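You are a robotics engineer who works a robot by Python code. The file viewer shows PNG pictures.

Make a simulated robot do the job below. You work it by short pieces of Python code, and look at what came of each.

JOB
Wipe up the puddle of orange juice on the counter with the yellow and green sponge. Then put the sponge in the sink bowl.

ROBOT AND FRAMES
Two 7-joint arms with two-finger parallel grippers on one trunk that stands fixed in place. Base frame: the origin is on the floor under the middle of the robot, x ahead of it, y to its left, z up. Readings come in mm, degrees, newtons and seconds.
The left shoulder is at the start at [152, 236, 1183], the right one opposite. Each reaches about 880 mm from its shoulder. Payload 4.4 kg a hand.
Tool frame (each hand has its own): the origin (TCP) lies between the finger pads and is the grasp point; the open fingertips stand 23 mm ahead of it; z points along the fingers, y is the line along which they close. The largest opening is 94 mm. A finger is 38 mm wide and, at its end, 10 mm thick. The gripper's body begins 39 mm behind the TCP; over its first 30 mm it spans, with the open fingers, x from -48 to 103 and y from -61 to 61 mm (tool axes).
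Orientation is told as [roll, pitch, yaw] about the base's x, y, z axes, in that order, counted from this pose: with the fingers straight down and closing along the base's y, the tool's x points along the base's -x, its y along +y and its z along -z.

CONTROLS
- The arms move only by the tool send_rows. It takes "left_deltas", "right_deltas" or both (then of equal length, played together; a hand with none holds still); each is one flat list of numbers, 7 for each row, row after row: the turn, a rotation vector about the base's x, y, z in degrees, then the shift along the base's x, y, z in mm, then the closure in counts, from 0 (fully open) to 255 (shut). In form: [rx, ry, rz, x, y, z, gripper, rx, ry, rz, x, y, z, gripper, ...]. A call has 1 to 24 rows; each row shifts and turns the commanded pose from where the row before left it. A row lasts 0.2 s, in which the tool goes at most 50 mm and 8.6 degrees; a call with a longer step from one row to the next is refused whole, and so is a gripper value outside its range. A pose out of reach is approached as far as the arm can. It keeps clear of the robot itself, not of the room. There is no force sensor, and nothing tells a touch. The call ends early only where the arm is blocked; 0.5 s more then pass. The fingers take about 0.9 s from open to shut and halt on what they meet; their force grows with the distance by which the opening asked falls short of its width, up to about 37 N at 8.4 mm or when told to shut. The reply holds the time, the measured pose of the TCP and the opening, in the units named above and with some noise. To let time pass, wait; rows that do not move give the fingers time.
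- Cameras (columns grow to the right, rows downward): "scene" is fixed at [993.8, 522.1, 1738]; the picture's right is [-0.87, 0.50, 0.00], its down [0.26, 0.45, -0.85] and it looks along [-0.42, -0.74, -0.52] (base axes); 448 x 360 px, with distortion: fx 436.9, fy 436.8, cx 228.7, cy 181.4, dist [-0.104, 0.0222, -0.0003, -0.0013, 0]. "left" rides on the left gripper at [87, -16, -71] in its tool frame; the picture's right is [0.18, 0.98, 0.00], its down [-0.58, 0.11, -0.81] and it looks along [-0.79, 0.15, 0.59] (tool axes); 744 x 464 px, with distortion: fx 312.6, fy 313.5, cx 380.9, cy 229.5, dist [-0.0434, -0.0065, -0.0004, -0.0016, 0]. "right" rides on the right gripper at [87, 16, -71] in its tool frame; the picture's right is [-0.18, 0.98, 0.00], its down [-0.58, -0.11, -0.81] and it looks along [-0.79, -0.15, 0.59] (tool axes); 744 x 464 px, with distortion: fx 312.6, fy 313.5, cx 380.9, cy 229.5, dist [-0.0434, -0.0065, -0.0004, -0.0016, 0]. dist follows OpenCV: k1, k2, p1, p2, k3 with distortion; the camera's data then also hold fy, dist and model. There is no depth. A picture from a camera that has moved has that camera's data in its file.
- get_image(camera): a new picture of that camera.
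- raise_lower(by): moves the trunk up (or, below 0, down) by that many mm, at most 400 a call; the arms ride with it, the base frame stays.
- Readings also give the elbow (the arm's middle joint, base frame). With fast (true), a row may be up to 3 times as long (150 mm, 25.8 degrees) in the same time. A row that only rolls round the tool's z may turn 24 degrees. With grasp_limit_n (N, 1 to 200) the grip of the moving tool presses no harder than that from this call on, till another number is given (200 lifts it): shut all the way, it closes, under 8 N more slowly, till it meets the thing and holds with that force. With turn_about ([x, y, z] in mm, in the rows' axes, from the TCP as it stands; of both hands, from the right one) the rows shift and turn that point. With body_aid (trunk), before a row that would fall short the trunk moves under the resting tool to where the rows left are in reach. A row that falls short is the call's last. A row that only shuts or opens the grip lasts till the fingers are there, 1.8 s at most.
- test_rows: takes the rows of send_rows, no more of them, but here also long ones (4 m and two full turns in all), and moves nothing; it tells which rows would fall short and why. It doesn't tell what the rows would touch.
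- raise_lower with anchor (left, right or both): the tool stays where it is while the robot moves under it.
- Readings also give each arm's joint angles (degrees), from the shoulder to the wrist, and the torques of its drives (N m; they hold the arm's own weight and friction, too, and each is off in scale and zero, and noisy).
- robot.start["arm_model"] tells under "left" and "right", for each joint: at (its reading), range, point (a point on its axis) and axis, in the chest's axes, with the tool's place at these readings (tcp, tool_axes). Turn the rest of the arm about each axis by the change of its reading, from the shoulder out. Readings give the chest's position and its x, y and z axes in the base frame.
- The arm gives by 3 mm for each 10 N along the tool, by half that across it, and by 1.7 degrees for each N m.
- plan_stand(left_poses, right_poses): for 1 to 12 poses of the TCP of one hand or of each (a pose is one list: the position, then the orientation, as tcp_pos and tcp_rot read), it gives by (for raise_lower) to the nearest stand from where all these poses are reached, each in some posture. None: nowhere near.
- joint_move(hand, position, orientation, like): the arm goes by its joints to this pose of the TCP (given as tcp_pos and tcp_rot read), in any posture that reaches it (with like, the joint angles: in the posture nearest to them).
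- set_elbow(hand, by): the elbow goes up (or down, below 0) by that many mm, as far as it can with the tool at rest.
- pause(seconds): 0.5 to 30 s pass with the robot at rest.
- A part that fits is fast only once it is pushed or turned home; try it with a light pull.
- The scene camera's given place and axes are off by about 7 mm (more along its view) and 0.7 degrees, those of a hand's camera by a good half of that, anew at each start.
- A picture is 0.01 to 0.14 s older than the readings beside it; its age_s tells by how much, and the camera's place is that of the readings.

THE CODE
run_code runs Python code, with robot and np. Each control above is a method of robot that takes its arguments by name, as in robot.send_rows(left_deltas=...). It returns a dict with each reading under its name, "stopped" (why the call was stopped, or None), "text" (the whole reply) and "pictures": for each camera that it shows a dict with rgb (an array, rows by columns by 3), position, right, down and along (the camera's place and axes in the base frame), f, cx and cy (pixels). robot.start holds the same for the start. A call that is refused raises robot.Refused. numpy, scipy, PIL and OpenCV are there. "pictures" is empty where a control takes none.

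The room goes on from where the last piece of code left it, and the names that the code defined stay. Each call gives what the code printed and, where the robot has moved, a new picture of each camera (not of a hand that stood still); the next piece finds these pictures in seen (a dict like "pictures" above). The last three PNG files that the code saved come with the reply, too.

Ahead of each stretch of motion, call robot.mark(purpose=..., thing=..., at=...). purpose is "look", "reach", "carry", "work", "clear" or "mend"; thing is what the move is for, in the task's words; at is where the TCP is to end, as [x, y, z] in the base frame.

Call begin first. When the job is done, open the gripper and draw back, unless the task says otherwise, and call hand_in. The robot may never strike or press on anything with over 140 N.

Request:
begin()

```text
The code runs in /workdir/runs/start0.
clock: 0.0
left_tcp_pos: [457.4, -27.3, 1203.4]
left_tcp_rot: [0.1, 0.0, 0.1]
left_gripper_width: 94.1
left_joint angles: [110.3, 37.3, -50.9, 114.5, -71.7, 108.4, -74.3]
left_joint torques: [23.44, 6.51, 9.16, -1.97, 0.14, 0.1, -0.08]
left_elbow: [519.3, 296.1, 1247.4]
right_tcp_pos: [360.3, -450.2, 1190.6]
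right_tcp_rot: [0.0, 0.1, 0.0]
right_gripper_width: 94.2
right_joint angles: [-20.8, 88.5, 70.9, 128.6, 114.4, -115.2, 38.3]
right_joint torques: [3.21, 14.32, 7.61, -2.14, -0.17, 0.04, 0.0]
right_elbow: [101.8, -621.3, 1191.1]
trunk travel left (down, up): [-175.0, 213.0]
chest position: [105.3, -0.5, 1167.6]
chest axes: [[0.9576, 0.0, -0.2881], [0.0, 1.0, 0.0], [0.2881, 0.0, 0.9576]]
at 0 s; pictures: scene, right, left
```

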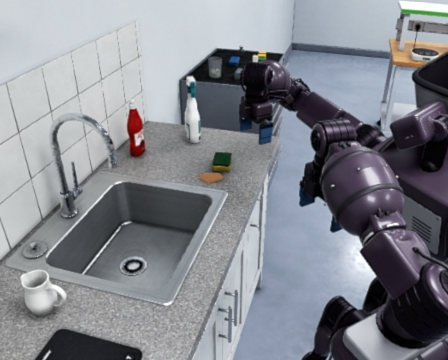

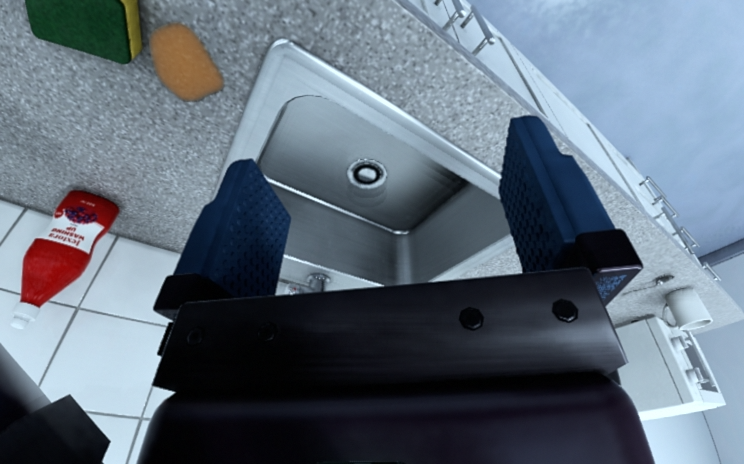

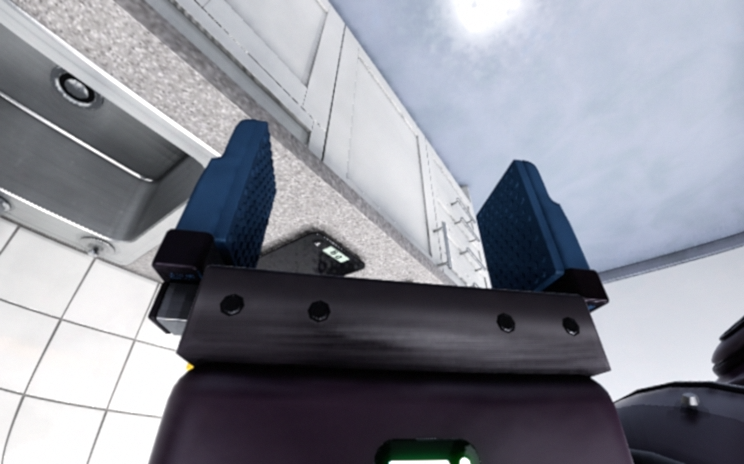

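```python
import cv2, json
from PIL import Image
S=robot.start
print([k for k in S])
for k,p in S['pictures'].items():
    print(k,{a:(b if a!='rgb' else b.shape) for a,b in p.items()})
print(S['arm_model'])
def save(rgb,name,box=None,s=3):
    im=Image.fromarray(rgb)
    if box: im=im.crop(box)
    im=im.resize((im.width*s,im.height*s),Image.LANCZOS); im.save(name)
save(S['pictures']['scene']['rgb'],'s.png',None,3)
save(S['pictures']['scene']['rgb'],'s2.png',(160,110,290,220),8)
save(S['pictures']['right']['rgb'],'r.png',(0,0,372,232),3)
```

```text
['stopped', 'text', 'clock', 'left_tcp_pos', 'left_tcp_rot', 'left_gripper_width', 'left_joint angles', 'left_joint torques', 'left_elbow', 'right_tcp_pos', 'right_tcp_rot', 'right_gripper_width', 'right_joint angles', 'right_joint torques', 'right_elbow', 'trunk travel left (down, up)', 'chest position', 'chest axes', 'pictures', 'arm_model']
scene {'position': array([ 993.8,  522.1, 1738. ]), 'right': array([-0.8676,  0.4972,  0.    ]), 'down': array([ 0.2591,  0.4521, -0.8535]), 'along': array([-0.4244, -0.7406, -0.521 ]), 'f': 436.9, 'cx': 228.7, 'cy': 181.4, 'fy': 436.8, 'dist': array([-0.104 ,  0.0222, -0.0003, -0.0013,  0.    ]), 'model': 'radial', 'age_s': 0.112, 'rgb': (360, 448, 3)}
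right {'position': array([ 273.6, -435.6, 1262.3]), 'right': array([ 1.835e-01,  9.830e-01, -3.000e-04]), 'down': array([ 0.5826, -0.1085,  0.8055]), 'along': array([ 0.7918, -0.148 , -0.5926]), 'f': 312.6, 'cx': 380.9, 'cy': 229.5, 'fy': 313.5, 'dist': array([-0.0434, -0.0065, -0.0004, -0.0016,  0.    ]), 'model': 'radial', 'age_s': 0.046, 'rgb': (464, 744, 3)}
left {'position': array([ 372.1,  -41.4, 1275.6]), 'right': array([-0.1857,  0.9826, -0.001 ]), 'down': array([0.5812, 0.1106, 0.8062]), 'along': array([ 0.7923,  0.1492, -0.5916]), 'f': 312.6, 'cx': 380.9, 'cy': 229.5, 'fy': 313.5, 'dist': array([-0.0434, -0.0065, -0.0004, -0.0016,  0.    ]), 'model': 'radial', 'age_s': 0.041, 'rgb': (464, 744, 3)}
{'left': {'at': [110.26, 37.3, -50.91, 114.48, -71.69, 108.36, -74.35], 'range': [[-66.0, 170.0], [-23.0, 147.0], [-147.0, 147.0], [2.0, 144.0], [-164.0, 164.0], [-115.0, 115.0], [-172.0, 172.0]], 'point': [[20.0, 170.8, 0.0], [40.5, 236.1, 28.1], [139.4, 262.2, 74.4], [371.3, 294.6, 196.3], [360.0, 188.5, 239.2], [281.1, -26.3, 292.7], [296.9, -26.3, 240.0]], 'axis': [[0.0, -0.9553, -0.2955], [-0.3462, -0.2772, 0.8963], [-0.881, -0.2324, -0.4122], [0.4721, -0.3727, -0.7989], [0.3359, 0.9139, -0.2279], [0.9221, -0.2698, 0.2775], [-0.2882, 0.0, 0.9576]], 'slides': [False, False, False, False, False, False, False], 'tcp': [327.8, -26.3, 137.6], 'tool_axes': [[-0.9576, -0.0001, -0.2882], [0.0, 1.0, 0.0], [0.2882, 0.0, -0.9576]]}, 'right': {'at': [-20.77, 88.55, 70.87, 128.63, 114.43, -115.16, 38.34], 'range': [[-66.0, 170.0], [-23.0, 147.0], [-147.0, 147.0], [2.0, 144.0], [-164.0, 164.0], [-115.0, 115.0], [-172.0, 172.0]], 'point': [[20.0, -170.8, 0.0], [12.3, -244.4, 1.4], [-0.5, -356.0, 0.7], [-10.4, -618.7, 23.9], [60.8, -582.8, 106.8], [192.0, -450.8, 250.4], [207.8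, -450.9, 197.7]], 'axis': [[0.0, -0.9553, 0.2955], [-0.935, 0.1048, 0.3387], [-0.1133, -0.9935, -0.0055], [-0.7733, 0.0847, 0.6283], [0.5581, 0.5613, 0.6112], [0.5938, -0.7846, 0.1783], [0.2873, -0.0003, -0.9578]], 'slides': [False, False, False, False, False, False, False], 'tcp': [238.5, -450.9, 95.2], 'tool_axes': [[-0.9578, 0.0004, -0.2873], [0.0005, 1.0, -0.0001], [0.2873, -0.0003, -0.9578]]}}
at 0 s; pictures: s.png, s2.png, r.png
```

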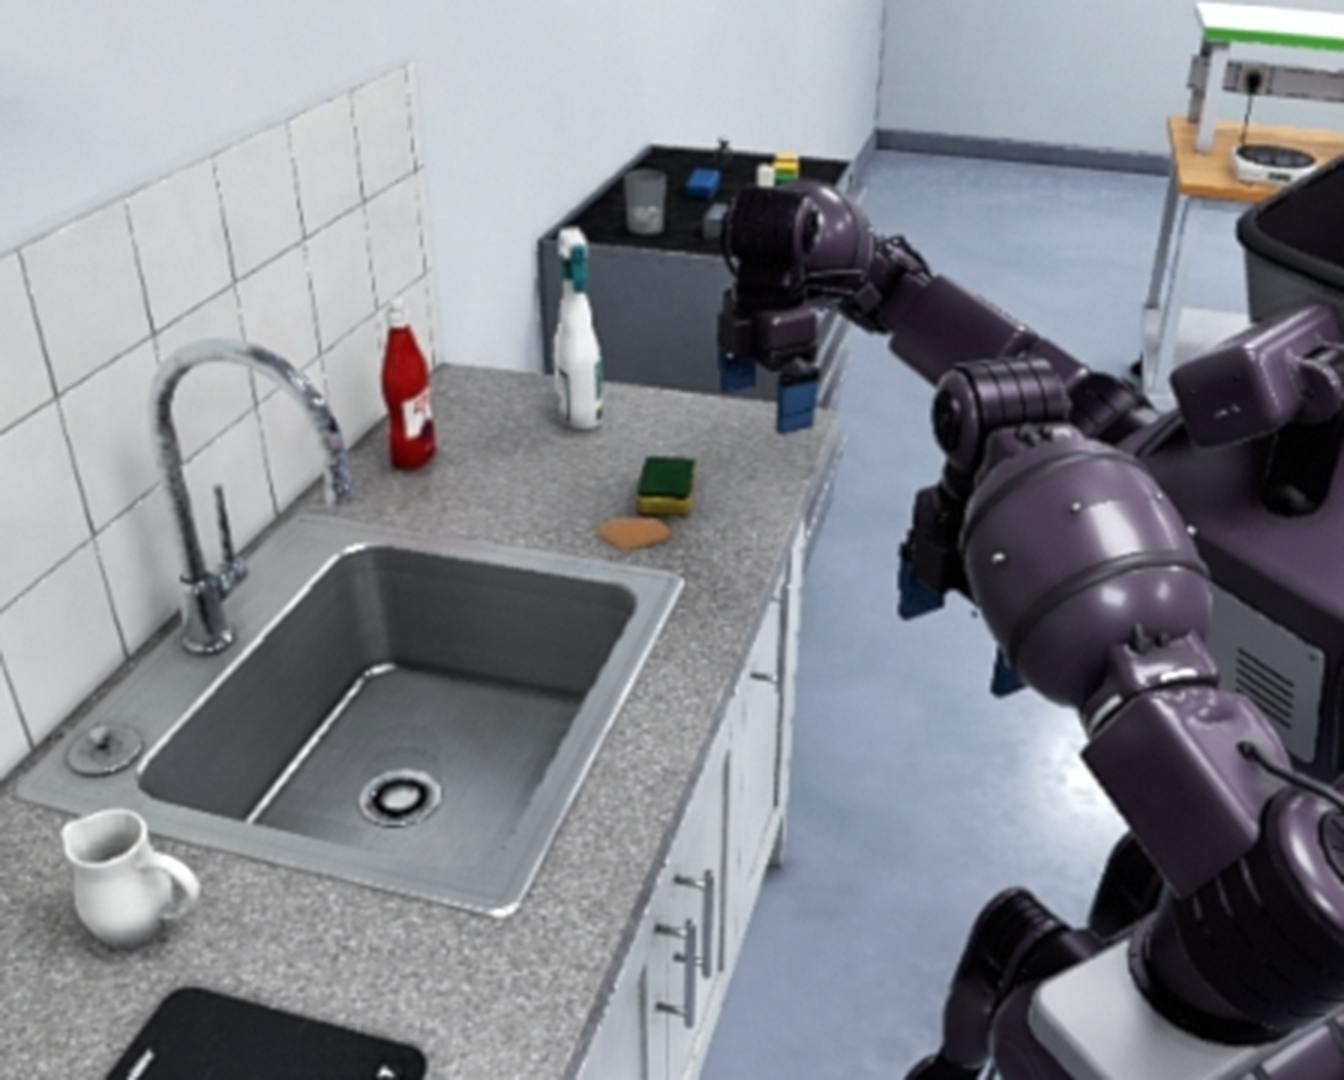

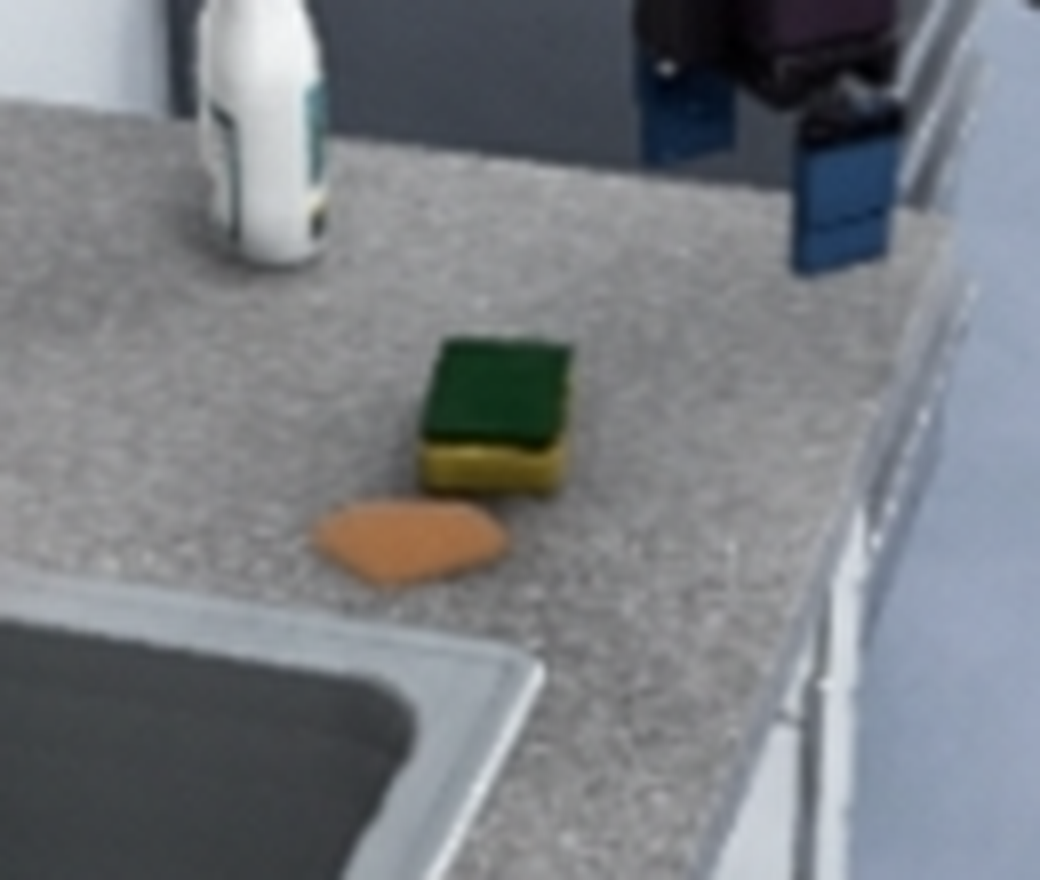

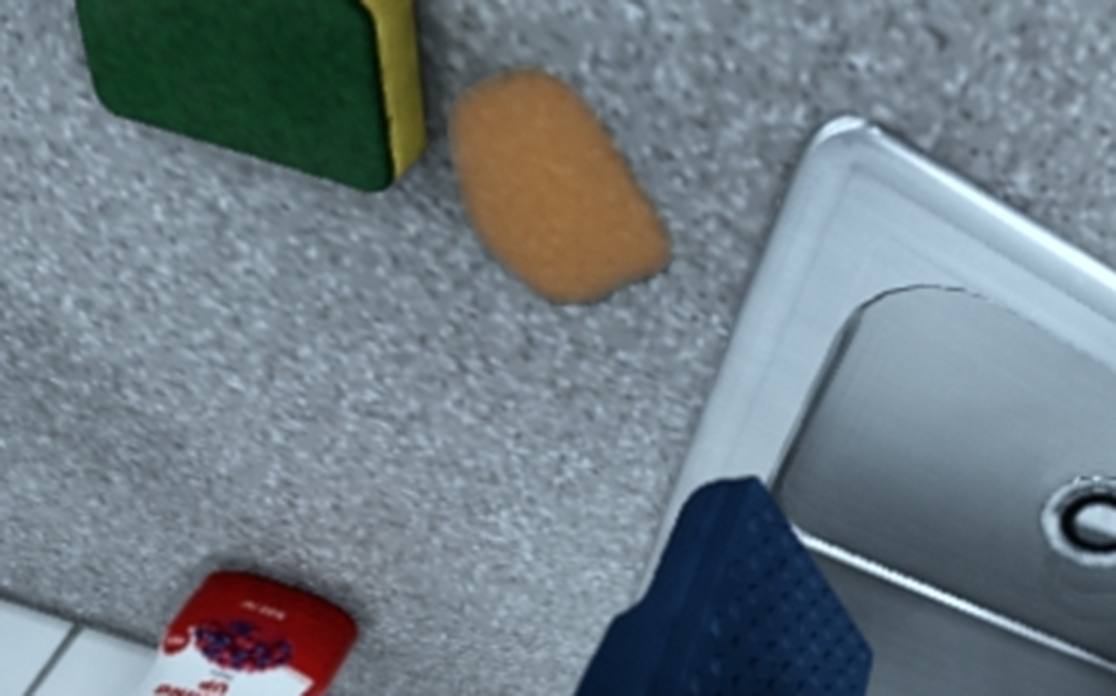

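```python
def K(p): return np.array([[p['f'],0,p['cx']],[0,p['fy'],p['cy']],[0,0,1.]])
def ray(p,uv):
    n=cv2.undistortPoints(np.array([[uv]],float),K(p),np.array(p['dist'],float))[0,0]
    d=n[0]*np.array(p['right'])+n[1]*np.array(p['down'])+np.array(p['along'])
    return np.array(p['position'],float),d/np.linalg.norm(d)
def onz(p,uv,z):
    o,d=ray(p,uv); return o+d*(z-o[2])/d[2]
def tri(*pu):
    A=np.zeros((3,3));b=np.zeros(3);R=[]
    for p,uv in pu:
        o,d=ray(p,uv);M=np.eye(3)-np.outer(d,d);A+=M;b+=M@o;R.append((M,o))
    X=np.linalg.solve(A,b)
    return X.round(1),[round(float(np.linalg.norm(M@(X-o))),1) for M,o in R]
def proj(p,X):
    X=np.atleast_2d(np.array(X,float))-np.array(p['position'])
    c=np.stack([X@np.array(p['right']),X@np.array(p['down']),X@np.array(p['along'])],1)
    uv,_=cv2.projectPoints(c,np.zeros(3),np.zeros(3),K(p),np.array(p['dist'],float))
    return uv[:,0]
sc=S['pictures']['scene'];r0=S['pictures']['right'];l0=S['pictures']['left']
def s2(u,v): return (160+(u+.5)/8-.5,110+(v+.5)/8-.5)
def x3(u,v): return ((u+.5)/3-.5,(v+.5)/3-.5)
print('puddle',tri((sc,s2(408,538)),(r0,x3(552,190))))
print('sink corner',tri((sc,s2(540,665)),(r0,x3(843,118))))
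print('drain',tri((sc,x3(400,798)),(r0,(366.5,173.5)),(l0,(76,88))))
print('drain',tri((sc,x3(400,798)),(r0,(366.5,173.5))),tri((r0,(366.5,173.5)),(l0,(76,88))))
print('sponge top near-left',tri((sc,s2(422,436)),(r0,x3(388,192))))
print('sponge top far-left',tri((sc,s2(445,340)),(r0,x3(103,110))))
print('sponge bottom near-left',tri((sc,s2(422,490)),(r0,x3(425,148))))
```

```text
puddle (array([ 385.2, -665. ,  941.2]), [3.1, 3.1])
sink corner (array([ 383.3, -554.7,  938. ]), [0.2, 0.2])
drain (array([ 740.7, -547.8,  760.4]), [10.9, 7.4, 16.1])
drain (array([ 734.7, -554.8,  764.8]), [2.3, 2.3]) (array([ 768.8, -562.4,  725.1]), [0.1, 0.1])
sponge top near-left (array([ 362.4, -694.5,  972.7]), [2.6, 2.6])
sponge top far-left (array([ 314.9, -760.4,  978.2]), [3.3, 3.3])
sponge bottom near-left (array([ 361.8, -696.4,  943.5]), [2.8, 2.8])
at 0 s; pictures: none, as the robot has not moved
```

```python
def ortho(p,z,x0,x1,y0,y1,s=2,name=None,grid=50):
    # image: up = +x, left = +y
    xs=np.arange(x1,x0,-1/s); ys=np.arange(y1,y0,-1/s)
    X,Y=np.meshgrid(xs,ys,indexing='ij')
    P=np.stack([X,Y,np.full_like(X,z)],-1).reshape(-1,3)-np.array(p['position'])
    zc=P@np.array(p['along']); a=P@np.array(p['right'])/zc; b=P@np.array(p['down'])/zc
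    k1,k2,p1,p2,k3=p['dist']; r2=a*a+b*b; f=1+k1*r2+k2*r2*r2
    u=(a*f+2*p1*a*b+p2*(r2+2*a*a))*p['f']+p['cx']; v=(b*f+p1*(r2+2*b*b)+2*p2*a*b)*p['fy']+p['cy']
    bad=(zc<=0)|(r2>3.5); u[bad]=-9
    im=cv2.remap(p['rgb'],u.reshape(X.shape).astype(np.float32),v.reshape(X.shape).astype(np.float32),cv2.INTER_CUBIC)
    if grid:
        for x in range(int(np.ceil(x0/grid)*grid),int(x1),grid):
            r=int((x1-x)*s); cv2.line(im,(0,r),(im.shape[1],r),(0,255,255),1); cv2.putText(im,str(x),(2,r-2),0,.45,(255,0,0),1)
        for y in range(int(np.ceil(y0/grid)*grid),int(y1),grid):
            c=int((y1-y)*s); cv2.line(im,(c,0),(c,im.shape[0]),(0,255,255),1); cv2.putText(im,str(y),(c+2,12),0,.45,(255,0,0),1)
    if name: Image.fromarray(im).save(name)
    return im
ortho(sc,940,50,1250,-1200,100,0.8,'a.png',100)
ortho(r0,940,200,650,-900,-400,2,'b.png');
for nm,uv in dict(a=s2(422,436),b=s2(445,340),c=s2(575,345),d=s2(558,445)).items(): print(nm,onz(sc,uv,974).round())
for uv in [x3(388,192),x3(103,110),x3(78,0),x3(362,0)]: print(onz(r0,uv,974).round())
```

```text
a [ 363. -697.  974.]
b [ 310. -774.  974.]
c [ 259. -739.  974.]
d [ 314. -659.  974.]
[ 360. -690.  974.]
[ 314. -760.  974.]
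[ 286. -740.  974.]
[ 313. -657.  974.]
at 0 s; pictures: a.png, b.png
```

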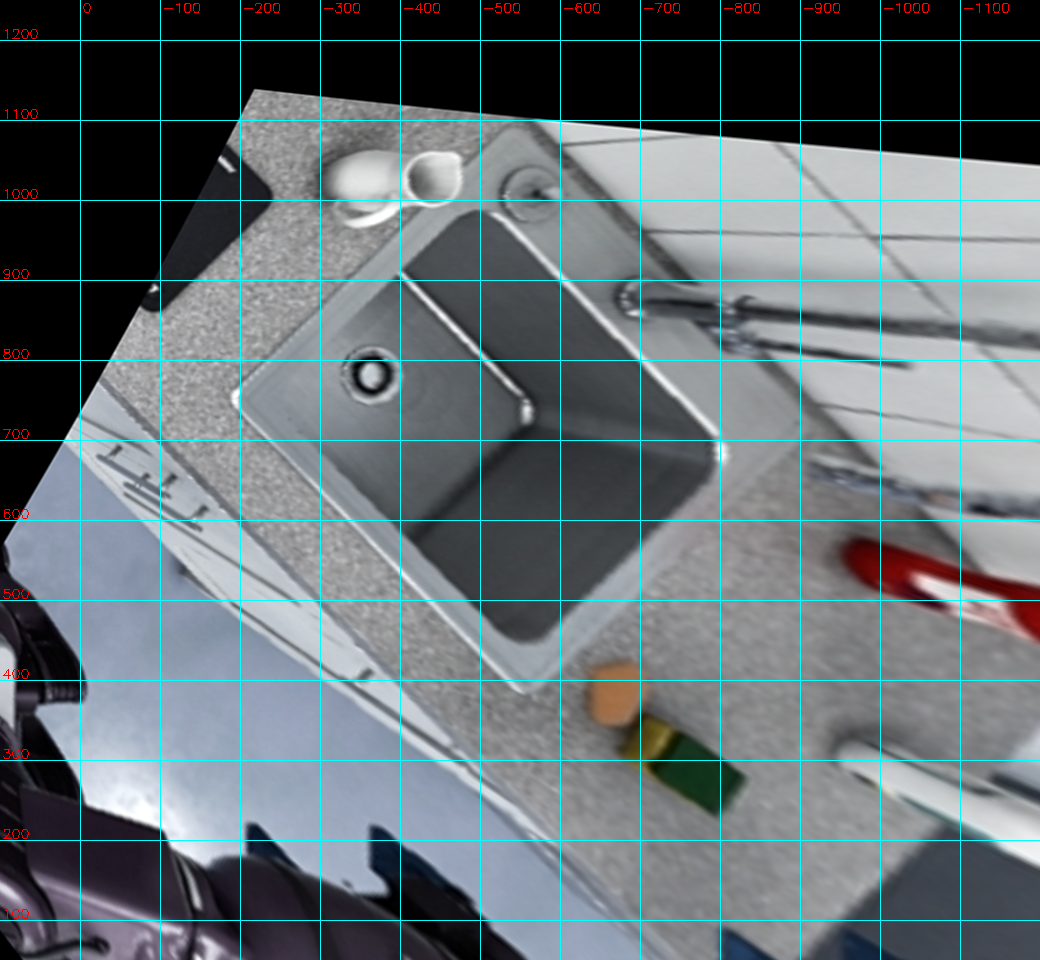

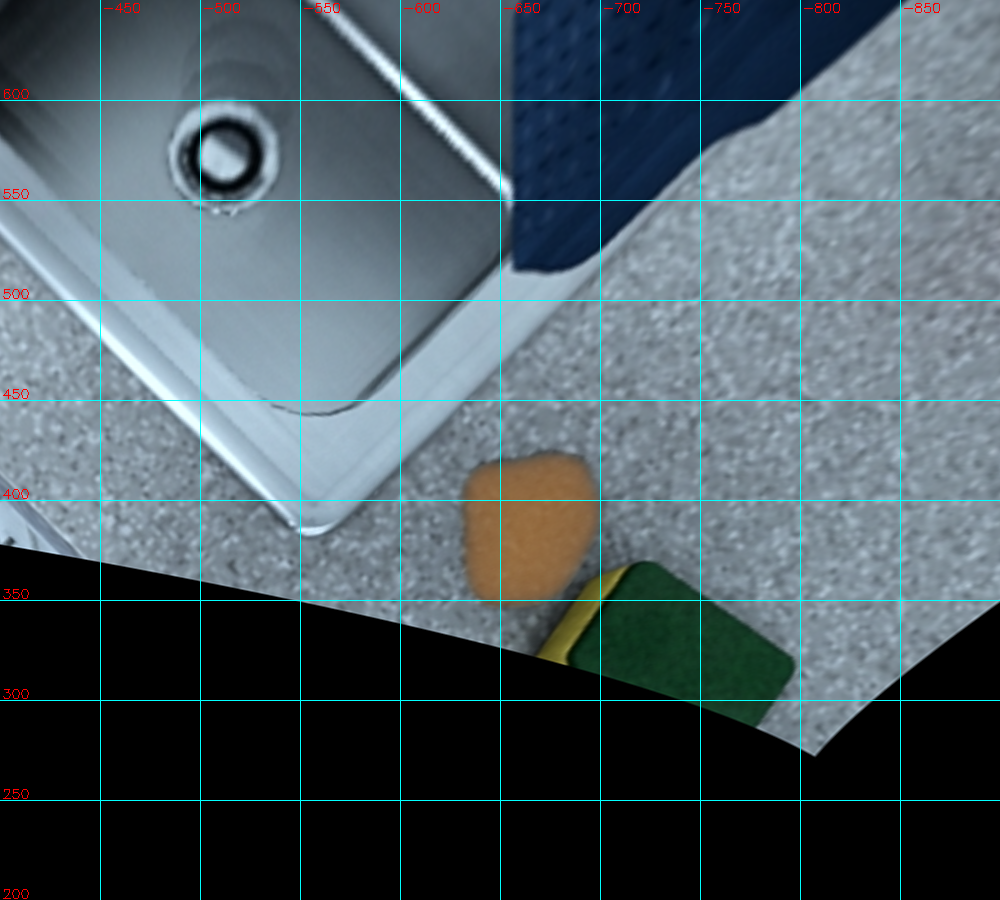

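```python
from scipy.spatial.transform import Rotation as Rot
def Rm(rpy): return Rot.from_euler('xyz',rpy,degrees=True)
cmd={'p':np.array(S['right_tcp_pos'],float),'R':Rm([0,0,0]),'g':0}
def seg(p0,R0,p1,R1,g,n=None,v=40,w=7.5,ease=True):
    p0=np.array(p0,float);p1=np.array(p1,float)
    rv=(R1*R0.inv()).as_rotvec(degrees=True); d=p1-p0
    if n is None: n=max(1,int(np.ceil(max(np.linalg.norm(d)/v,np.linalg.norm(rv)/w)*(1.25 if ease else 1))))
    t=np.linspace(0,1,n+1)
    s=(0.5*t+0.5*(3*t*t-2*t**3)) if ease else t
    return [list(rv*k)+list(d*k)+[g] for k in np.diff(s)]
def flat(rows): return [float(x) for r in rows for x in r]
def show(r):
    for k in ['stopped','clock','right_tcp_pos','right_tcp_rot','right_gripper_width','right_joint angles','right_joint torques','right_elbow','chest position']: print(k,r.get(k))
def send(rows,**kw):
    r=robot.send_rows(right_deltas=flat(rows),**kw)
    for x in rows:
        cmd['p']=cmd['p']+np.array(x[3:6]); cmd['R']=Rot.from_rotvec(x[:3],degrees=True)*cmd['R']; cmd['g']=x[6]
    return r
def chain(wps,g=0):
    p,R=cmd['p'],cmd['R'];rows=[]
    for q,rpy in wps:
        rows+=seg(p,R,q,Rm(rpy),g,n=1,ease=False);p,R=np.array(q,float),Rm(rpy)
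    return rows
t=robot.test_rows(right_deltas=flat(chain([((311,-714,1040),(0,0,56.6)),((311,-714,975),(0,0,56.6)),((330,-610,975),(0,0,45)),((445,-725,975),(0,0,45)),((445,-700,1050),(0,0,45)),((620,-520,1050),(0,0,45)),((620,-520,900),(0,0,45)),((620,-520,810),(0,0,45))])))
print(t['text'])
print('spray',onz(sc,x3(583,420),940),'washing',onz(sc,x3(412,460),940))
print('spout',tri((sc,x3(340,497)),(r0,(293,290))), 'base',onz(sc,x3(207,640),943))
for uv in [(140,775),(350,545),(637,595),(515,865)]: print('bowl',onz(sc,x3(*uv),942).round())
```

```text
every row is in reach
spray [ 303.22404605 -973.43271505  940.        ] washing [ 550.50130045 -978.47283147  940.        ]
spout (array([ 715. , -675.3, 1056. ]), [20.9, 20.9]) base [ 880.18983456 -692.88074068  943.        ]
bowl [ 984. -507.  942.]
bowl [ 688. -806.  942.]
bowl [ 445. -546.  942.]
bowl [ 726. -235.  942.]
at 0 s; pictures: scene
```

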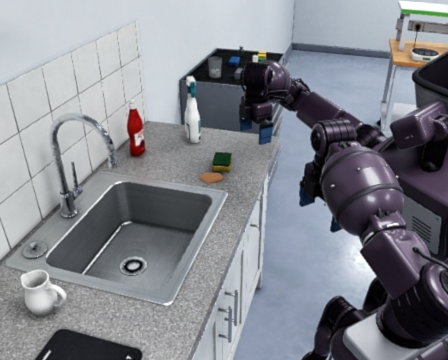

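```python
robot.mark(purpose='reach',thing='yellow and green sponge',at=[311,-714,975])
r=send(seg(cmd['p'],cmd['R'],(311,-712,1040),Rm([0,0,56.6]),0))
show(r)
```

```text
stopped None
clock 2.5
right_tcp_pos [313.9, -710.9, 1039.1]
right_tcp_rot [0.2, 0.1, 56.6]
right_gripper_width 94.2
right_joint angles [-41.6, 73.0, 62.0, 100.0, 88.8, -97.3, -70.5]
right_joint torques [-2.15, 12.64, 10.52, 1.71, -0.27, 0.08, 0.03]
right_elbow [-10.1, -596.7, 1159.2]
chest position [104.4, 0.7, 1169.6]
at 2 s; pictures: scene, right
```

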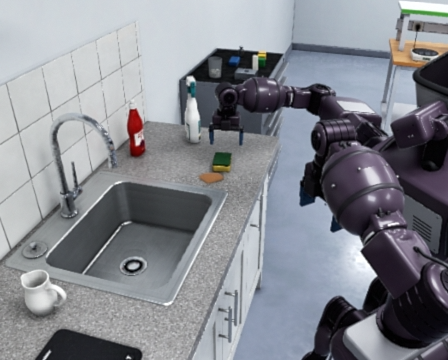

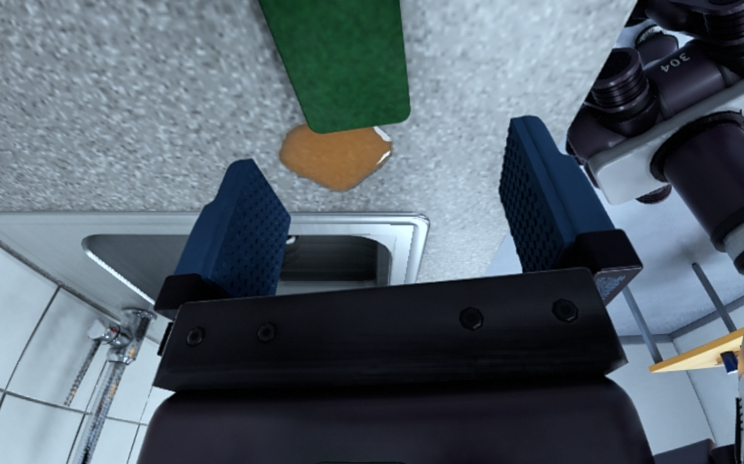

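```python
r1=seen['right'];sc1=seen['scene']
print(r1['position'],r1['age_s'])
save(r1['rgb'],'a.png',(230,0,470,250),4)
def omask(im):
    h=cv2.cvtColor(im,cv2.COLOR_RGB2HSV).astype(int)
    return (h[...,0]>6)&(h[...,0]<22)&(h[...,1]>70)
def gmask(im):
    h=cv2.cvtColor(im,cv2.COLOR_RGB2HSV).astype(int)
    return (h[...,0]>45)&(h[...,0]<90)&(h[...,1]>90)
# counter height from texture agreement
for z in range(930,952,2):
    a=cv2.cvtColor(ortho(r0,z,370,480,-830,-705,1,grid=0),cv2.COLOR_RGB2GRAY).astype(np.float32)
    b=cv2.cvtColor(ortho(r1,z,370,480,-830,-705,1,grid=0),cv2.COLOR_RGB2GRAY).astype(np.float32)
    f=lambda x: cv2.GaussianBlur(x,(0,0),1)-cv2.GaussianBlur(x,(0,0),5)
    a=f(a);b=f(b)
    m=cv2.matchTemplate(b,a[15:-15,15:-15],cv2.TM_CCOEFF_NORMED); _,mx,_,loc=cv2.minMaxLoc(m)
    print(z,round(mx,2),'dy',-(loc[0]-15),'dx',-(loc[1]-15))
A=np.hstack([ortho(r0,940,230,480,-800,-540,2),ortho(r1,940,230,480,-800,-540,2)])
B=np.hstack([ortho(r0,973,230,480,-800,-540,2),ortho(r1,973,230,480,-800,-540,2)])
Image.fromarray(np.vstack([A,B])).save('b.png')
```

```text
[ 252.9 -775.2 1111.8] 0.037
930 0.6 dy -12 dx -8
932 0.57 dy -14 dx -9
934 0.48 dy -15 dx -10
936 0.2 dy -15 dx -11
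938 0.1 dy 0 dx -3
940 0.1 dy 12 dx -8
942 0.09 dy 10 dx -9
944 0.09 dy -8 dx -5
946 0.09 dy -10 dx -7
948 0.09 dy -12 dx -8
950 0.1 dy 15 dx 12
at 2 s; pictures: a.png, b.png
```

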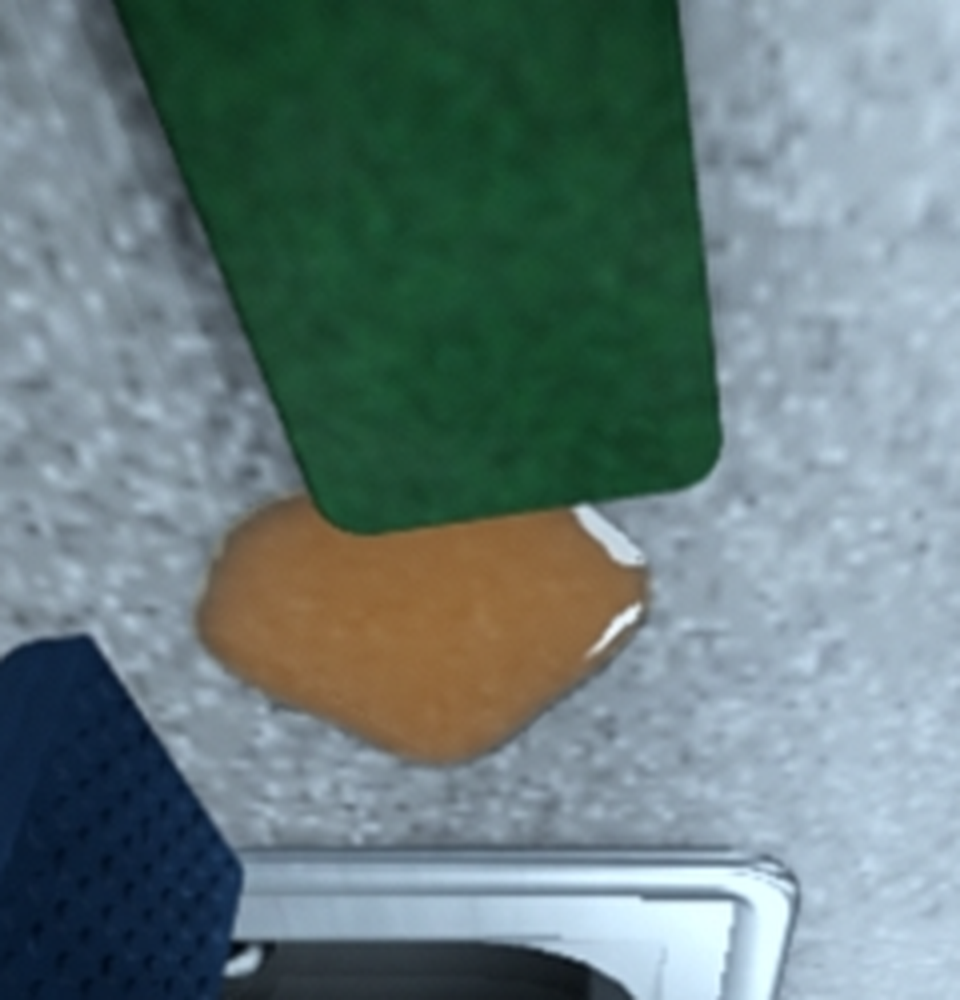

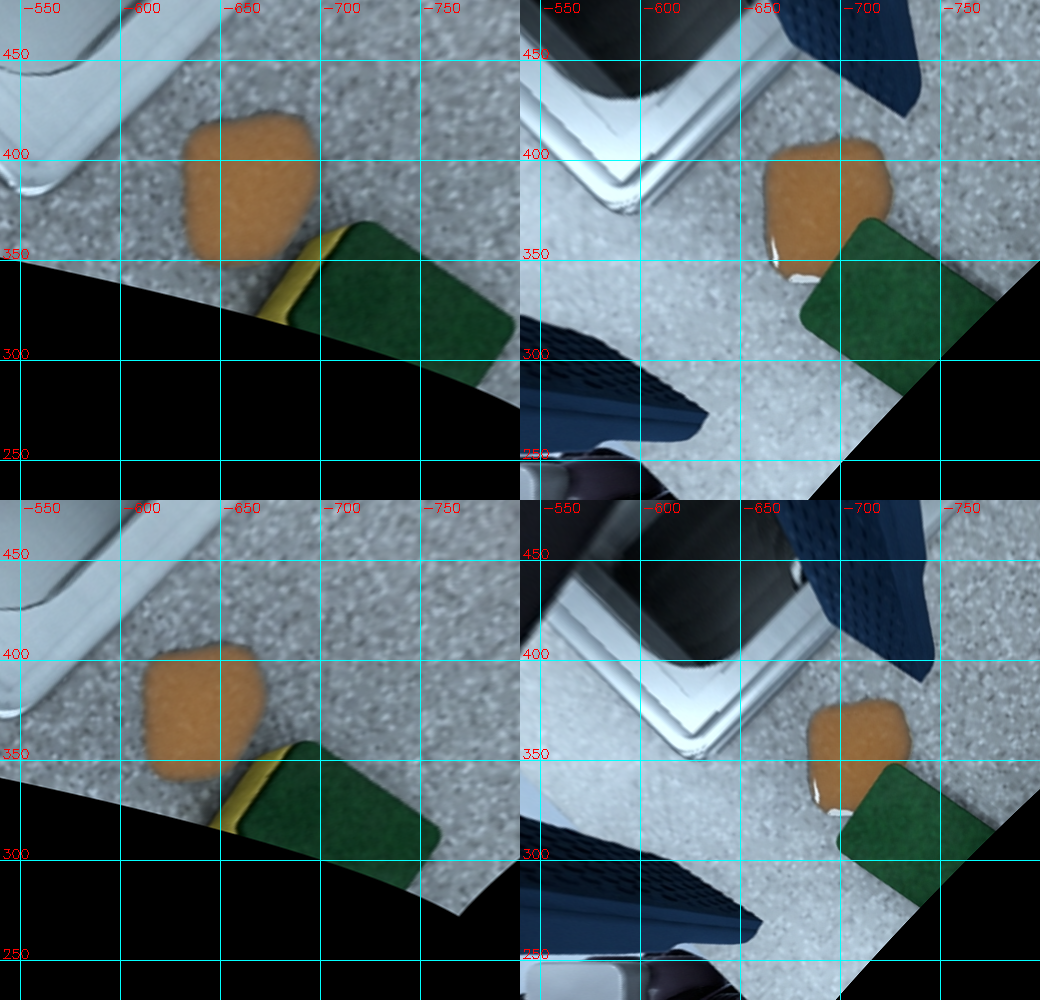

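```python
def hp(x):
    x=cv2.cvtColor(x,cv2.COLOR_RGB2GRAY).astype(np.float32); return cv2.GaussianBlur(x,(0,0),1.5)-cv2.GaussianBlur(x,(0,0),10)
def match(pa,pb,z,box,s=2,m=20):
    a=hp(ortho(pa,z,*box,s,grid=0));b=hp(ortho(pb,z,*box,s,grid=0))
    M=cv2.matchTemplate(b,a[m:-m,m:-m],cv2.TM_CCOEFF_NORMED); _,mx,_,loc=cv2.minMaxLoc(M)
    return round(mx,2),'dx',-(loc[1]-m)/s,'dy',-(loc[0]-m)/s
for z in range(900,928,2):
    print(z,match(r0,r1,z,(380,480,-860,-760)),match(r0,r1,z,(340,400,-640,-500)))
A=np.hstack([ortho(r0,912,230,480,-820,-560,2),ortho(r1,912,230,480,-820,-560,2)])
B=np.hstack([ortho(r0,943,230,480,-820,-560,2),ortho(r1,943,230,480,-820,-560,2)])
Image.fromarray(np.vstack([A,B])).save('b.png')
```

```text
900 (0.11, 'dx', -6.5, 'dy', -9.5) (0.09, 'dx', -2.5, 'dy', -5.0)
902 (0.12, 'dx', -7.5, 'dy', -10.0) (0.1, 'dx', -3.5, 'dy', -7.5)
904 (0.3, 'dx', 4.5, 'dy', 10.0) (0.1, 'dx', -4.0, 'dy', -10.0)
906 (0.77, 'dx', 3.0, 'dy', 10.0) (0.29, 'dx', 2.5, 'dy', 10.0)
908 (0.85, 'dx', 2.0, 'dy', 9.0) (0.42, 'dx', 2.0, 'dy', 9.0)
910 (0.83, 'dx', 1.5, 'dy', 7.5) (0.43, 'dx', 1.5, 'dy', 6.0)
912 (0.83, 'dx', 0.5, 'dy', 5.5) (0.44, 'dx', 0.5, 'dy', 3.5)
914 (0.81, 'dx', -0.5, 'dy', 3.5) (0.45, 'dx', 0.0, 'dy', 0.5)
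916 (0.79, 'dx', -1.5, 'dy', 2.0) (0.45, 'dx', -0.5, 'dy', -2.5)
918 (0.74, 'dx', -2.5, 'dy', 0.0) (0.44, 'dx', -1.5, 'dy', -5.0)
920 (0.69, 'dx', -3.5, 'dy', -1.5) (0.41, 'dx', -2.0, 'dy', -8.0)
922 (0.67, 'dx', -4.5, 'dy', -3.5) (0.34, 'dx', -2.5, 'dy', -10.0)
924 (0.64, 'dx', -5.0, 'dy', -5.0) (0.1, 'dx', 7.0, 'dy', -2.0)
926 (0.59, 'dx', -6.0, 'dy', -7.0) (0.1, 'dx', 6.0, 'dy', -5.5)
at 2 s; pictures: b.png
```

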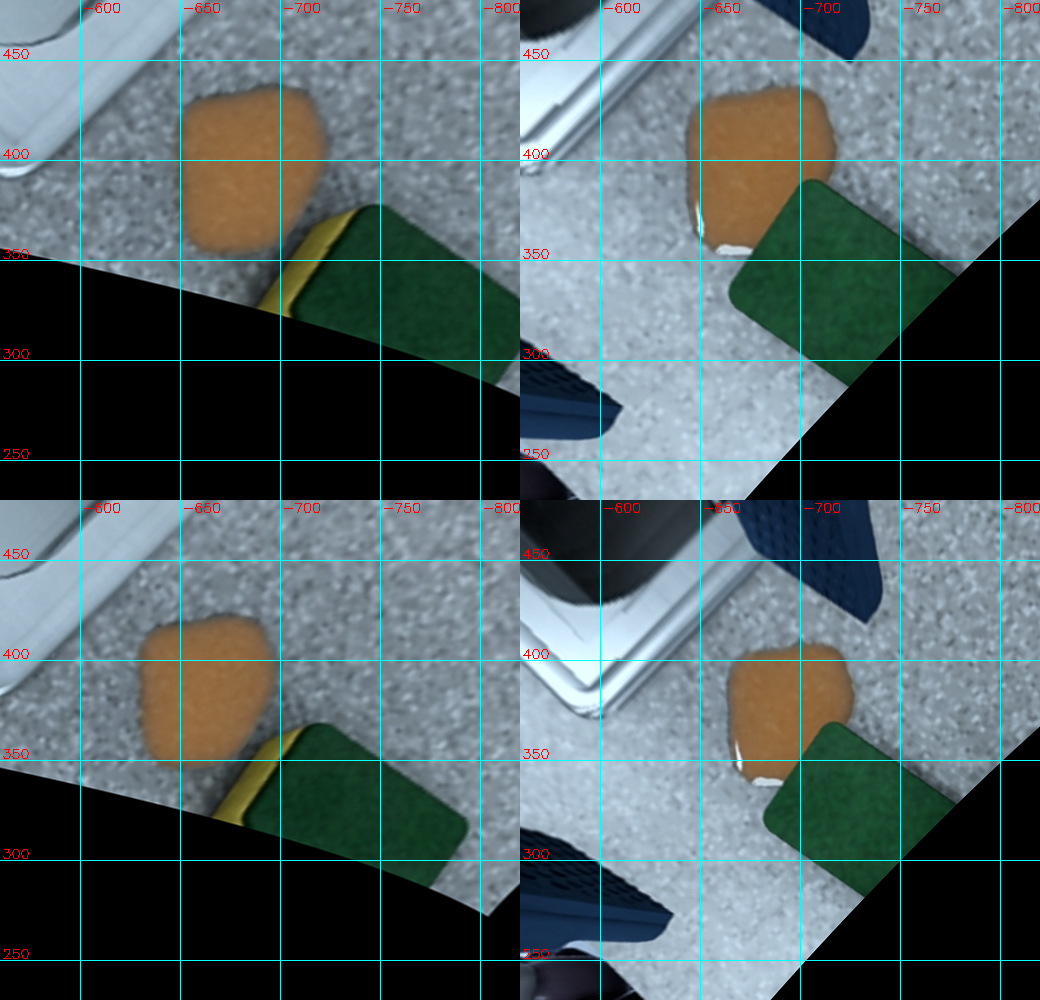

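```python
from scipy.optimize import least_squares
def corr(pa,pb,z,box,s=2,half=14,m=8,step=22,th=0.6):
    x0,x1,y0,y1=box
    A=ortho(pa,z,*box,s,grid=0);B=ortho(pb,z,*box,s,grid=0);a=hp(A);b=hp(B);out=[]
    def ok(I):
        h=cv2.cvtColor(I,cv2.COLOR_RGB2HSV); return (h[...,1]<75)&(h[...,2]>50)
    oa,ob=ok(A),ok(B);H=half*s;M=m*s
    for i in range(H+M,a.shape[0]-H-M,step*s):
        for j in range(H+M,a.shape[1]-H-M,step*s):
            if oa[i-H:i+H,j-H:j+H].mean()<.99 or ob[i-H:i+H,j-H:j+H].mean()<.99: continue
            C=cv2.matchTemplate(b[i-H-M:i+H+M,j-H-M:j+H+M],a[i-H:i+H,j-H:j+H],cv2.TM_CCOEFF_NORMED)
            _,mx,_,(cj,ci)=cv2.minMaxLoc(C)
            if mx<th or min(ci,cj)==0 or max(ci,cj)==2*M: continue
            di=.5*(C[ci-1,cj]-C[ci+1,cj])/(C[ci-1,cj]-2*mx+C[ci+1,cj]);dj=.5*(C[ci,cj-1]-C[ci,cj+1])/(C[ci,cj-1]-2*mx+C[ci,cj+1])
            Pa=[x1-i/s,y1-j/s,z];Pb=[x1-(i+ci+di-M)/s,y1-(j+cj+dj-M)/s,z]
            out.append((proj(pa,Pa)[0],proj(pb,Pb)[0],Pa))
    return out
def adj(p,e):
    B=np.stack([p['right'],p['down'],p['along']],1); B2=B@Rot.from_rotvec(e[:3],degrees=True).as_matrix()
    q=dict(p);q['right'],q['down'],q['along']=B2.T;q['position']=np.array(p['position'])+B@e[3:6];return q
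c01=[c for c in corr(r0,r1,915,(280,640,-980,-480)) if (c[2][0]+c[2][1])*.7071<-150 or (c[2][0]-c[2][1])*.7071<660]
print(len(c01))
def res(x):
    a=adj(adj(r0,x[:6]),x[7:13]);b=adj(adj(r1,x[:6]),x[13:19]);o=[]
    for ua,ub,_ in c01: o+=list((onz(a,ua,x[6])-onz(b,ub,x[6]))[:2]/.5)
    return np.r_[o,x[:3]/.3,x[3:6]/3,x[7:10]/.08,x[10:13]/.4,x[13:16]/.08,x[16:19]/.4]
f=least_squares(res,np.r_[np.zeros(6),915,np.zeros(12)],loss='soft_l1')
print(f.x.round(2),np.sqrt(np.diag(np.linalg.inv(f.jac.T@f.jac)))[:7].round(2),np.std(f.fun[:-18]))
E=f.x[:6];ZC=f.x[6];a=adj(adj(r0,E),f.x[7:13]);b=adj(adj(r1,E),f.x[13:19])
def x4(u,v): return (230+(u+.5)/4-.5,(v+.5)/4-.5)
for z in (ZC+28,ZC+30,ZC+32,ZC+34):
    def pts(p):
        I=ortho(p,z,240,400,-830,-660,2,grid=0);m=gmask(I);i,j=np.nonzero(cv2.morphologyEx(m.astype(np.uint8),cv2.MORPH_OPEN,np.ones((5,5))))
        P=np.stack([400-i/2,-660-j/2],1);t=np.radians(56.6);L=P@[np.cos(t),np.sin(t)];W=P@[np.sin(t),-np.cos(t)]
        return np.round([L.min(),L.max(),W.min(),W.max()],1),cv2.minAreaRect(P.astype(np.float32))[2]
    print(round(z,1),pts(a),pts(b))
```

```text
64
[ 2.3000e-01  2.2000e-01  3.0000e-01  3.4000e-01 -4.0000e-02 -6.0000e-02
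  9.1176e+02  1.0000e-02 -0.0000e+00  2.0000e-02  0.0000e+00 -1.0000e-02
  1.0000e-02  0.0000e+00  2.0000e-02 -1.0000e-02  0.0000e+00  1.0000e-02
 -1.0000e-02] [0.08 0.27 0.21 2.09 2.71 2.43 3.32] 0.23146082233556675
939.8 (array([-488.4, -390.7,  638.3,  704.2]), 55.40770721435547) (array([-468.5, -389.3,  636.7,  703.2]), 55.24409103393555)
941.8 (array([-486.7, -389.6,  637.3,  702.9]), 55.5391845703125) (array([-469.1, -390.7,  636.7,  702.4]), 55.00798034667969)
943.8 (array([-485.1, -388.5,  636.2,  701.3]), 55.491477966308594) (array([-469.6, -392.1,  636.7,  701.6]), 55.00798034667969)
945.8 (array([-483.3, -387.4,  635. ,  700. ]), 55.097503662109375) (array([-469.8, -393.5,  636.7,  700.9]), 55.00798034667969)
at 2 s; pictures: none, as the robot has not moved
```

```python
cmd['p']=np.array(r['right_tcp_pos'],float)
robot.mark(purpose='reach',thing='yellow and green sponge',at=[318,-734.5,946])
p0=cmd['p'].copy();p1=np.array([318,-734.5,946.])
sxy=[0,.3,.72,.95,1,1,1];sz=[0,.1,.3,.55,.78,.93,1]
rows=[[0,0,-1.3*(sxy[i+1]-sxy[i]),*((p1-p0)[:2]*(sxy[i+1]-sxy[i])),(p1-p0)[2]*(sz[i+1]-sz[i]),0] for i in range(6)]
r=send(rows);show(r)
```

```text
stopped None
clock 4.1
right_tcp_pos [316.6, -735.7, 947.1]
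right_tcp_rot [-0.1, 0.0, 55.4]
right_gripper_width 94.2
right_joint angles [-36.1, 72.0, 47.0, 94.2, 84.1, -86.7, -73.5]
right_joint torques [-2.54, 15.12, 11.08, 2.0, -0.28, 0.09, 0.0]
right_elbow [-2.3, -598.7, 1132.5]
chest position [104.5, 0.6, 1169.5]
at 4 s; pictures: scene, right
```

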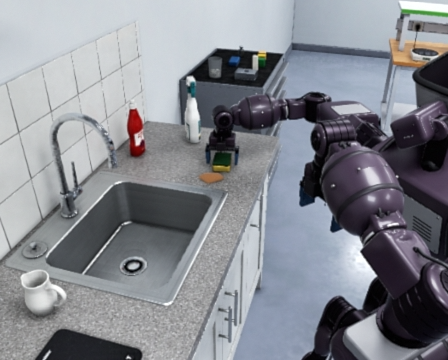

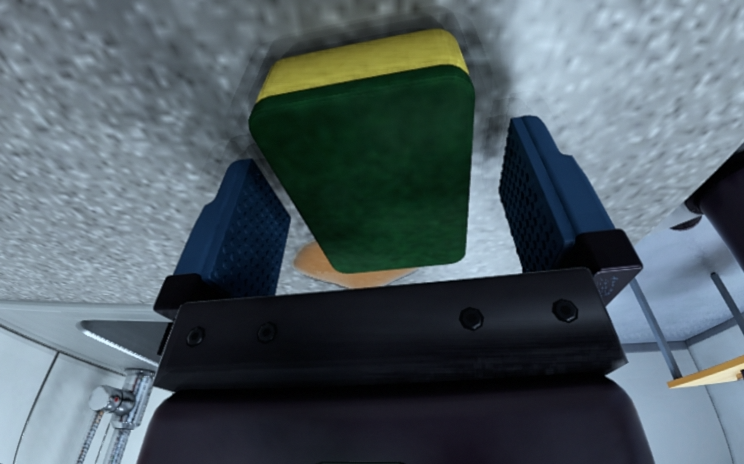

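```python
r2=seen['right']
c12=corr(r1,r2,912,(280,560,-980,-500),th=.5)
c12=[c for c in c12 if (c[2][0]+c[2][1])*.7071<-170]
c02=corr(r0,r2,912,(280,560,-980,-500),th=.5)
c02=[c for c in c02 if (c[2][0]+c[2][1])*.7071<-170]
print(len(c12),len(c02))
def res(x):
    P=[adj(adj(p,x[:6]),x[7+6*i:13+6*i]) for i,p in enumerate((r0,r1,r2))];o=[]
    for (i,j),C in (((0,1),c01),((1,2),c12),((0,2),c02)):
        for ua,ub,_ in C: o+=list((onz(P[i],ua,x[6])-onz(P[j],ub,x[6]))[:2]/.5)
    return np.r_[o,x[:3]/.3,x[3:6]/3,x[7:]/np.tile([.08]*3+[.4]*3,3)]
f=least_squares(res,np.r_[np.zeros(6),912,np.zeros(18)],loss='soft_l1')
np.set_printoptions(suppress=True,linewidth=150)
print(f.x.round(2),np.sqrt(np.diag(np.linalg.inv(f.jac.T@f.jac)))[:7].round(2),np.std(f.fun[:-24]))
E=f.x[:6];ZC=f.x[6];P=[adj(adj(p,E),f.x[7+6*i:13+6*i]) for i,p in enumerate((r0,r1,r2))]
def pts(p,z):
    I=ortho(p,z,240,400,-830,-660,2,grid=0);m=gmask(I);i,j=np.nonzero(cv2.morphologyEx(m.astype(np.uint8),cv2.MORPH_OPEN,np.ones((5,5))))
    Q=np.stack([400-i/2,-660-j/2],1)-np.array(r['right_tcp_pos'][:2]);t=np.radians(55.3);L=Q@[np.cos(t),np.sin(t)];W=Q@[np.sin(t),-np.cos(t)]
    return np.round([L.min(),L.max(),W.min(),W.max()],1)
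for z in (938,940,942,944,946): print(z,[pts(p,z) for p in P])
Image.fromarray(np.hstack([ortho(P[0],ZC,230,520,-820,-560,2),ortho(P[1],ZC,230,520,-820,-560,2)])).save('b.png')
I=ortho(P[0],ZC,300,480,-760,-600,2,grid=0);i,j=np.nonzero(cv2.morphologyEx(omask(I).astype(np.uint8),cv2.MORPH_OPEN,np.ones((7,7))));Q=np.stack([480-i/2,-600-j/2],1)
U=np.array([.7071,.7071]);Wd=np.array([.7071,-.7071])
print('puddle',Q.mean(0),(Q@U).min(),(Q@U).max(),(Q@Wd).min(),(Q@Wd).max())
for uv in [(100,211),(180,211),(300,211),(410,211)]: q=onz(P[1],uv,ZC);print('rim',q.round(),q[:2]@U,q[:2]@Wd)
for uv in [(636,2),(570,125)]: q=onz(P[1],uv,ZC);print('edge',q.round(),q[:2]@U,q[:2]@Wd)
```

```text
22 24
[  0.25   0.17   0.34   0.7   -0.48  -0.5  911.32   0.02  -0.01   0.02   0.02   0.     0.    -0.02   0.05   0.     0.41  -0.12   0.15   0.01  -0.02
  -0.01  -0.45   0.11  -0.16] [0.07 0.26 0.19 1.98 2.65 2.23 3.17] 0.23617986408493324
938 [array([-49.7,  47.7, -32.3,  34.3]), array([-28.2,  50.8, -33.3,  32.8]), array([-46.7,  56.3, -34.8,  33.7])]
940 [array([-48. ,  48.8, -33.4,  32.9]), array([-28.4,  49.4, -33.2,  32.1]), array([-47.7,  52.8, -34.3,  32.4])]
942 [array([-46.4,  49.9, -34.4,  31.3]), array([-28.9,  48. , -33.2,  31.4]), array([-48.8,  49.2, -33.9,  31.2])]
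944 [array([-44.7,  50.9, -35.6,  29.8]), array([-29.5,  46.6, -33.2,  30.6]), array([-49.8,  45.6, -33.4,  30. ])]
946 [array([-43. ,  52. , -36.5,  28.4]), array([-29.8,  45.2, -33.2,  29.9]), array([-50.7,  42.1, -33. ,  28.7])]
puddle [ 393.13206493 -678.79579564] -237.93915 -161.21879999999996 713.4639 802.5585
rim [ 618. -803.  911.] -130.52694211826733 1004.9824772470253
rim [ 559. -743.  911.] -130.20877881530117 920.41913583364
rim [ 473. -658.  911.] -130.19070264435297 799.7422930313966
rim [ 396. -580.  911.] -130.4869311906637 690.194214865916
edge [ 184. -632.  911.] -316.96699819325517 576.5875939013557
edge [ 243. -573.  911.] -233.04513492896325 576.7162783832315
at 4 s; pictures: b.png
```

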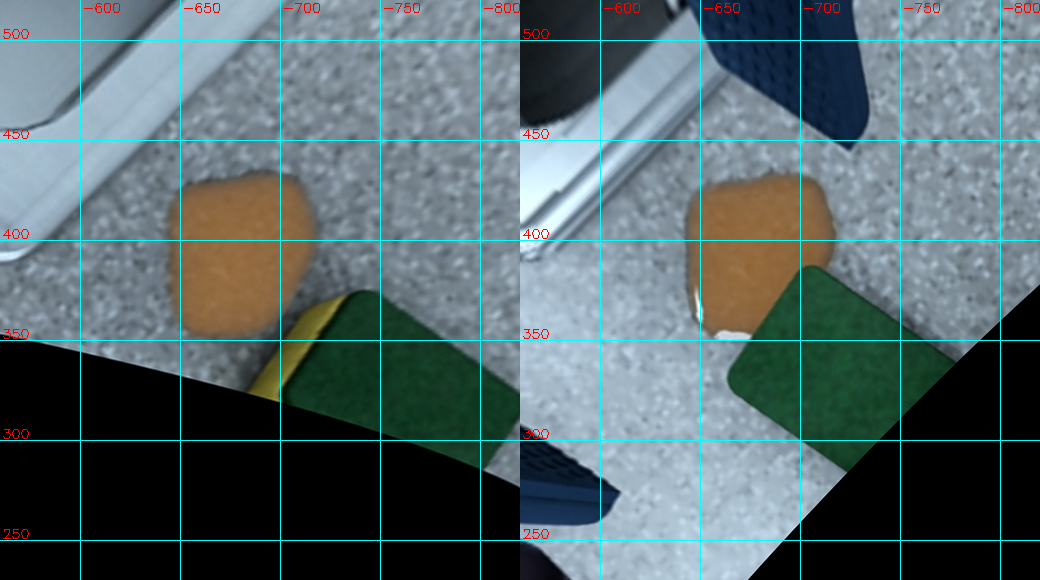

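```python
r=send([[0,0,0,0,0,0,255]],grasp_limit_n=18);show(r)
```

```text
stopped None
clock 8.0
right_tcp_pos [317.5, -735.8, 948.3]
right_tcp_rot [-0.1, 0.1, 55.4]
right_gripper_width 35.7
right_joint angles [-36.1, 72.1, 47.1, 94.2, 84.2, -86.8, -73.4]
right_joint torques [-2.78, 14.14, 9.4, 2.14, -0.19, 0.09, 0.03]
right_elbow [1.2, -600.3, 1134.5]
chest position [104.2, 0.9, 1169.6]
at 8 s; pictures: scene, right
```

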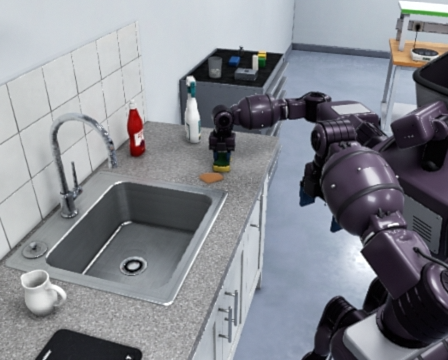

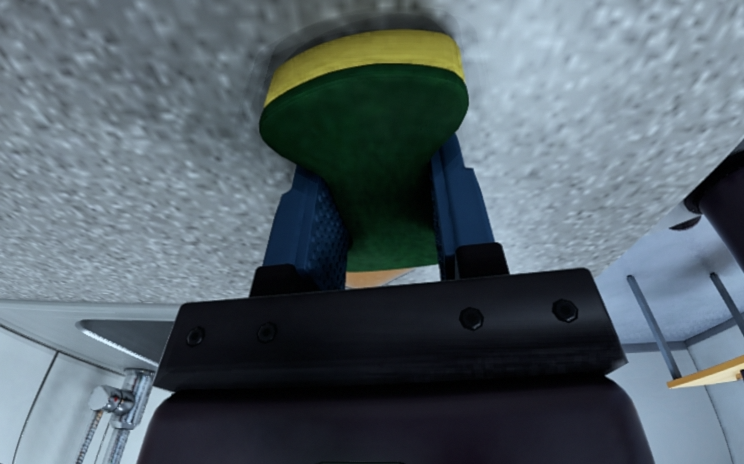

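```python
def uw(u,w,z): return np.array([*(U*u+Wd*w),z])
from scipy.interpolate import PchipInterpolator as PC
def path(pts,yaws,ts,g):
    # smooth path through pts at row times ts, from the commanded pose
    y0=cmd['R'].as_euler('xyz',degrees=True)[2]
    Y=np.c_[np.vstack([cmd['p']]+list(pts)),[y0]+list(yaws)]
    from scipy.interpolate import CubicHermiteSpline as CH
    T=np.r_[0,ts];d=PC(T,Y).derivative()(T);d[0]=0;d[-1]=0
    Z=np.diff(CH(T,Y,d)(np.arange(T[-1]+1)),axis=0)
    return [[0,0,z[3],z[0],z[1],z[2],g] for z in Z]
G=135
tgt=uw(-199,672,942.5)
robot.mark(purpose='carry',thing='sponge to the edge of the orange juice puddle',at=list(tgt.round(1)))
rows=[[0,0,0,0,0,0,G]]+path([uw(-288,736,964),uw(-205,677,964),tgt],[54.5,45.5,45],[2,6,9],G)
print(np.round(rows,1))
r=send(rows);show(r);print(cmd['p'])
```

```text
[[  0.    0.    0.    0.    0.    0.  135. ]
 [  0.    0.   -0.2  -0.6   3.2   9.  135. ]
 [  0.    0.   -0.6  -0.6   7.2   9.  135. ]
 [  0.    0.   -1.7   2.6  19.4   0.  135. ]
 [  0.    0.   -3.    5.7  32.6   0.  135. ]
 [  0.    0.   -2.9   5.8  31.7   0.  135. ]
 [  0.    0.   -1.5   2.9  16.7   0.  135. ]
 [  0.    0.   -0.3   0.4   4.   -5.6 135. ]
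 [  0.    0.   -0.2   0.2   2.7 -10.4 135. ]
 [  0.    0.   -0.1   0.1   1.   -5.6 135. ]]
stopped None
clock 10.8
right_tcp_pos [331.5, -619.3, 943.2]
right_tcp_rot [-0.1, 0.1, 45.0]
right_gripper_width 46.4
right_joint angles [-37.7, 70.6, 46.0, 115.1, 81.9, -86.8, -43.6]
right_joint torques [-2.27, 12.11, 7.7, 2.49, 0.1, 0.22, 0.02]
right_elbow [-15.1, -595.5, 1128.3]
chest position [104.5, 0.9, 1169.1]
[ 334.4583 -615.8841  942.5   ]
at 11 s; pictures: scene, right
```

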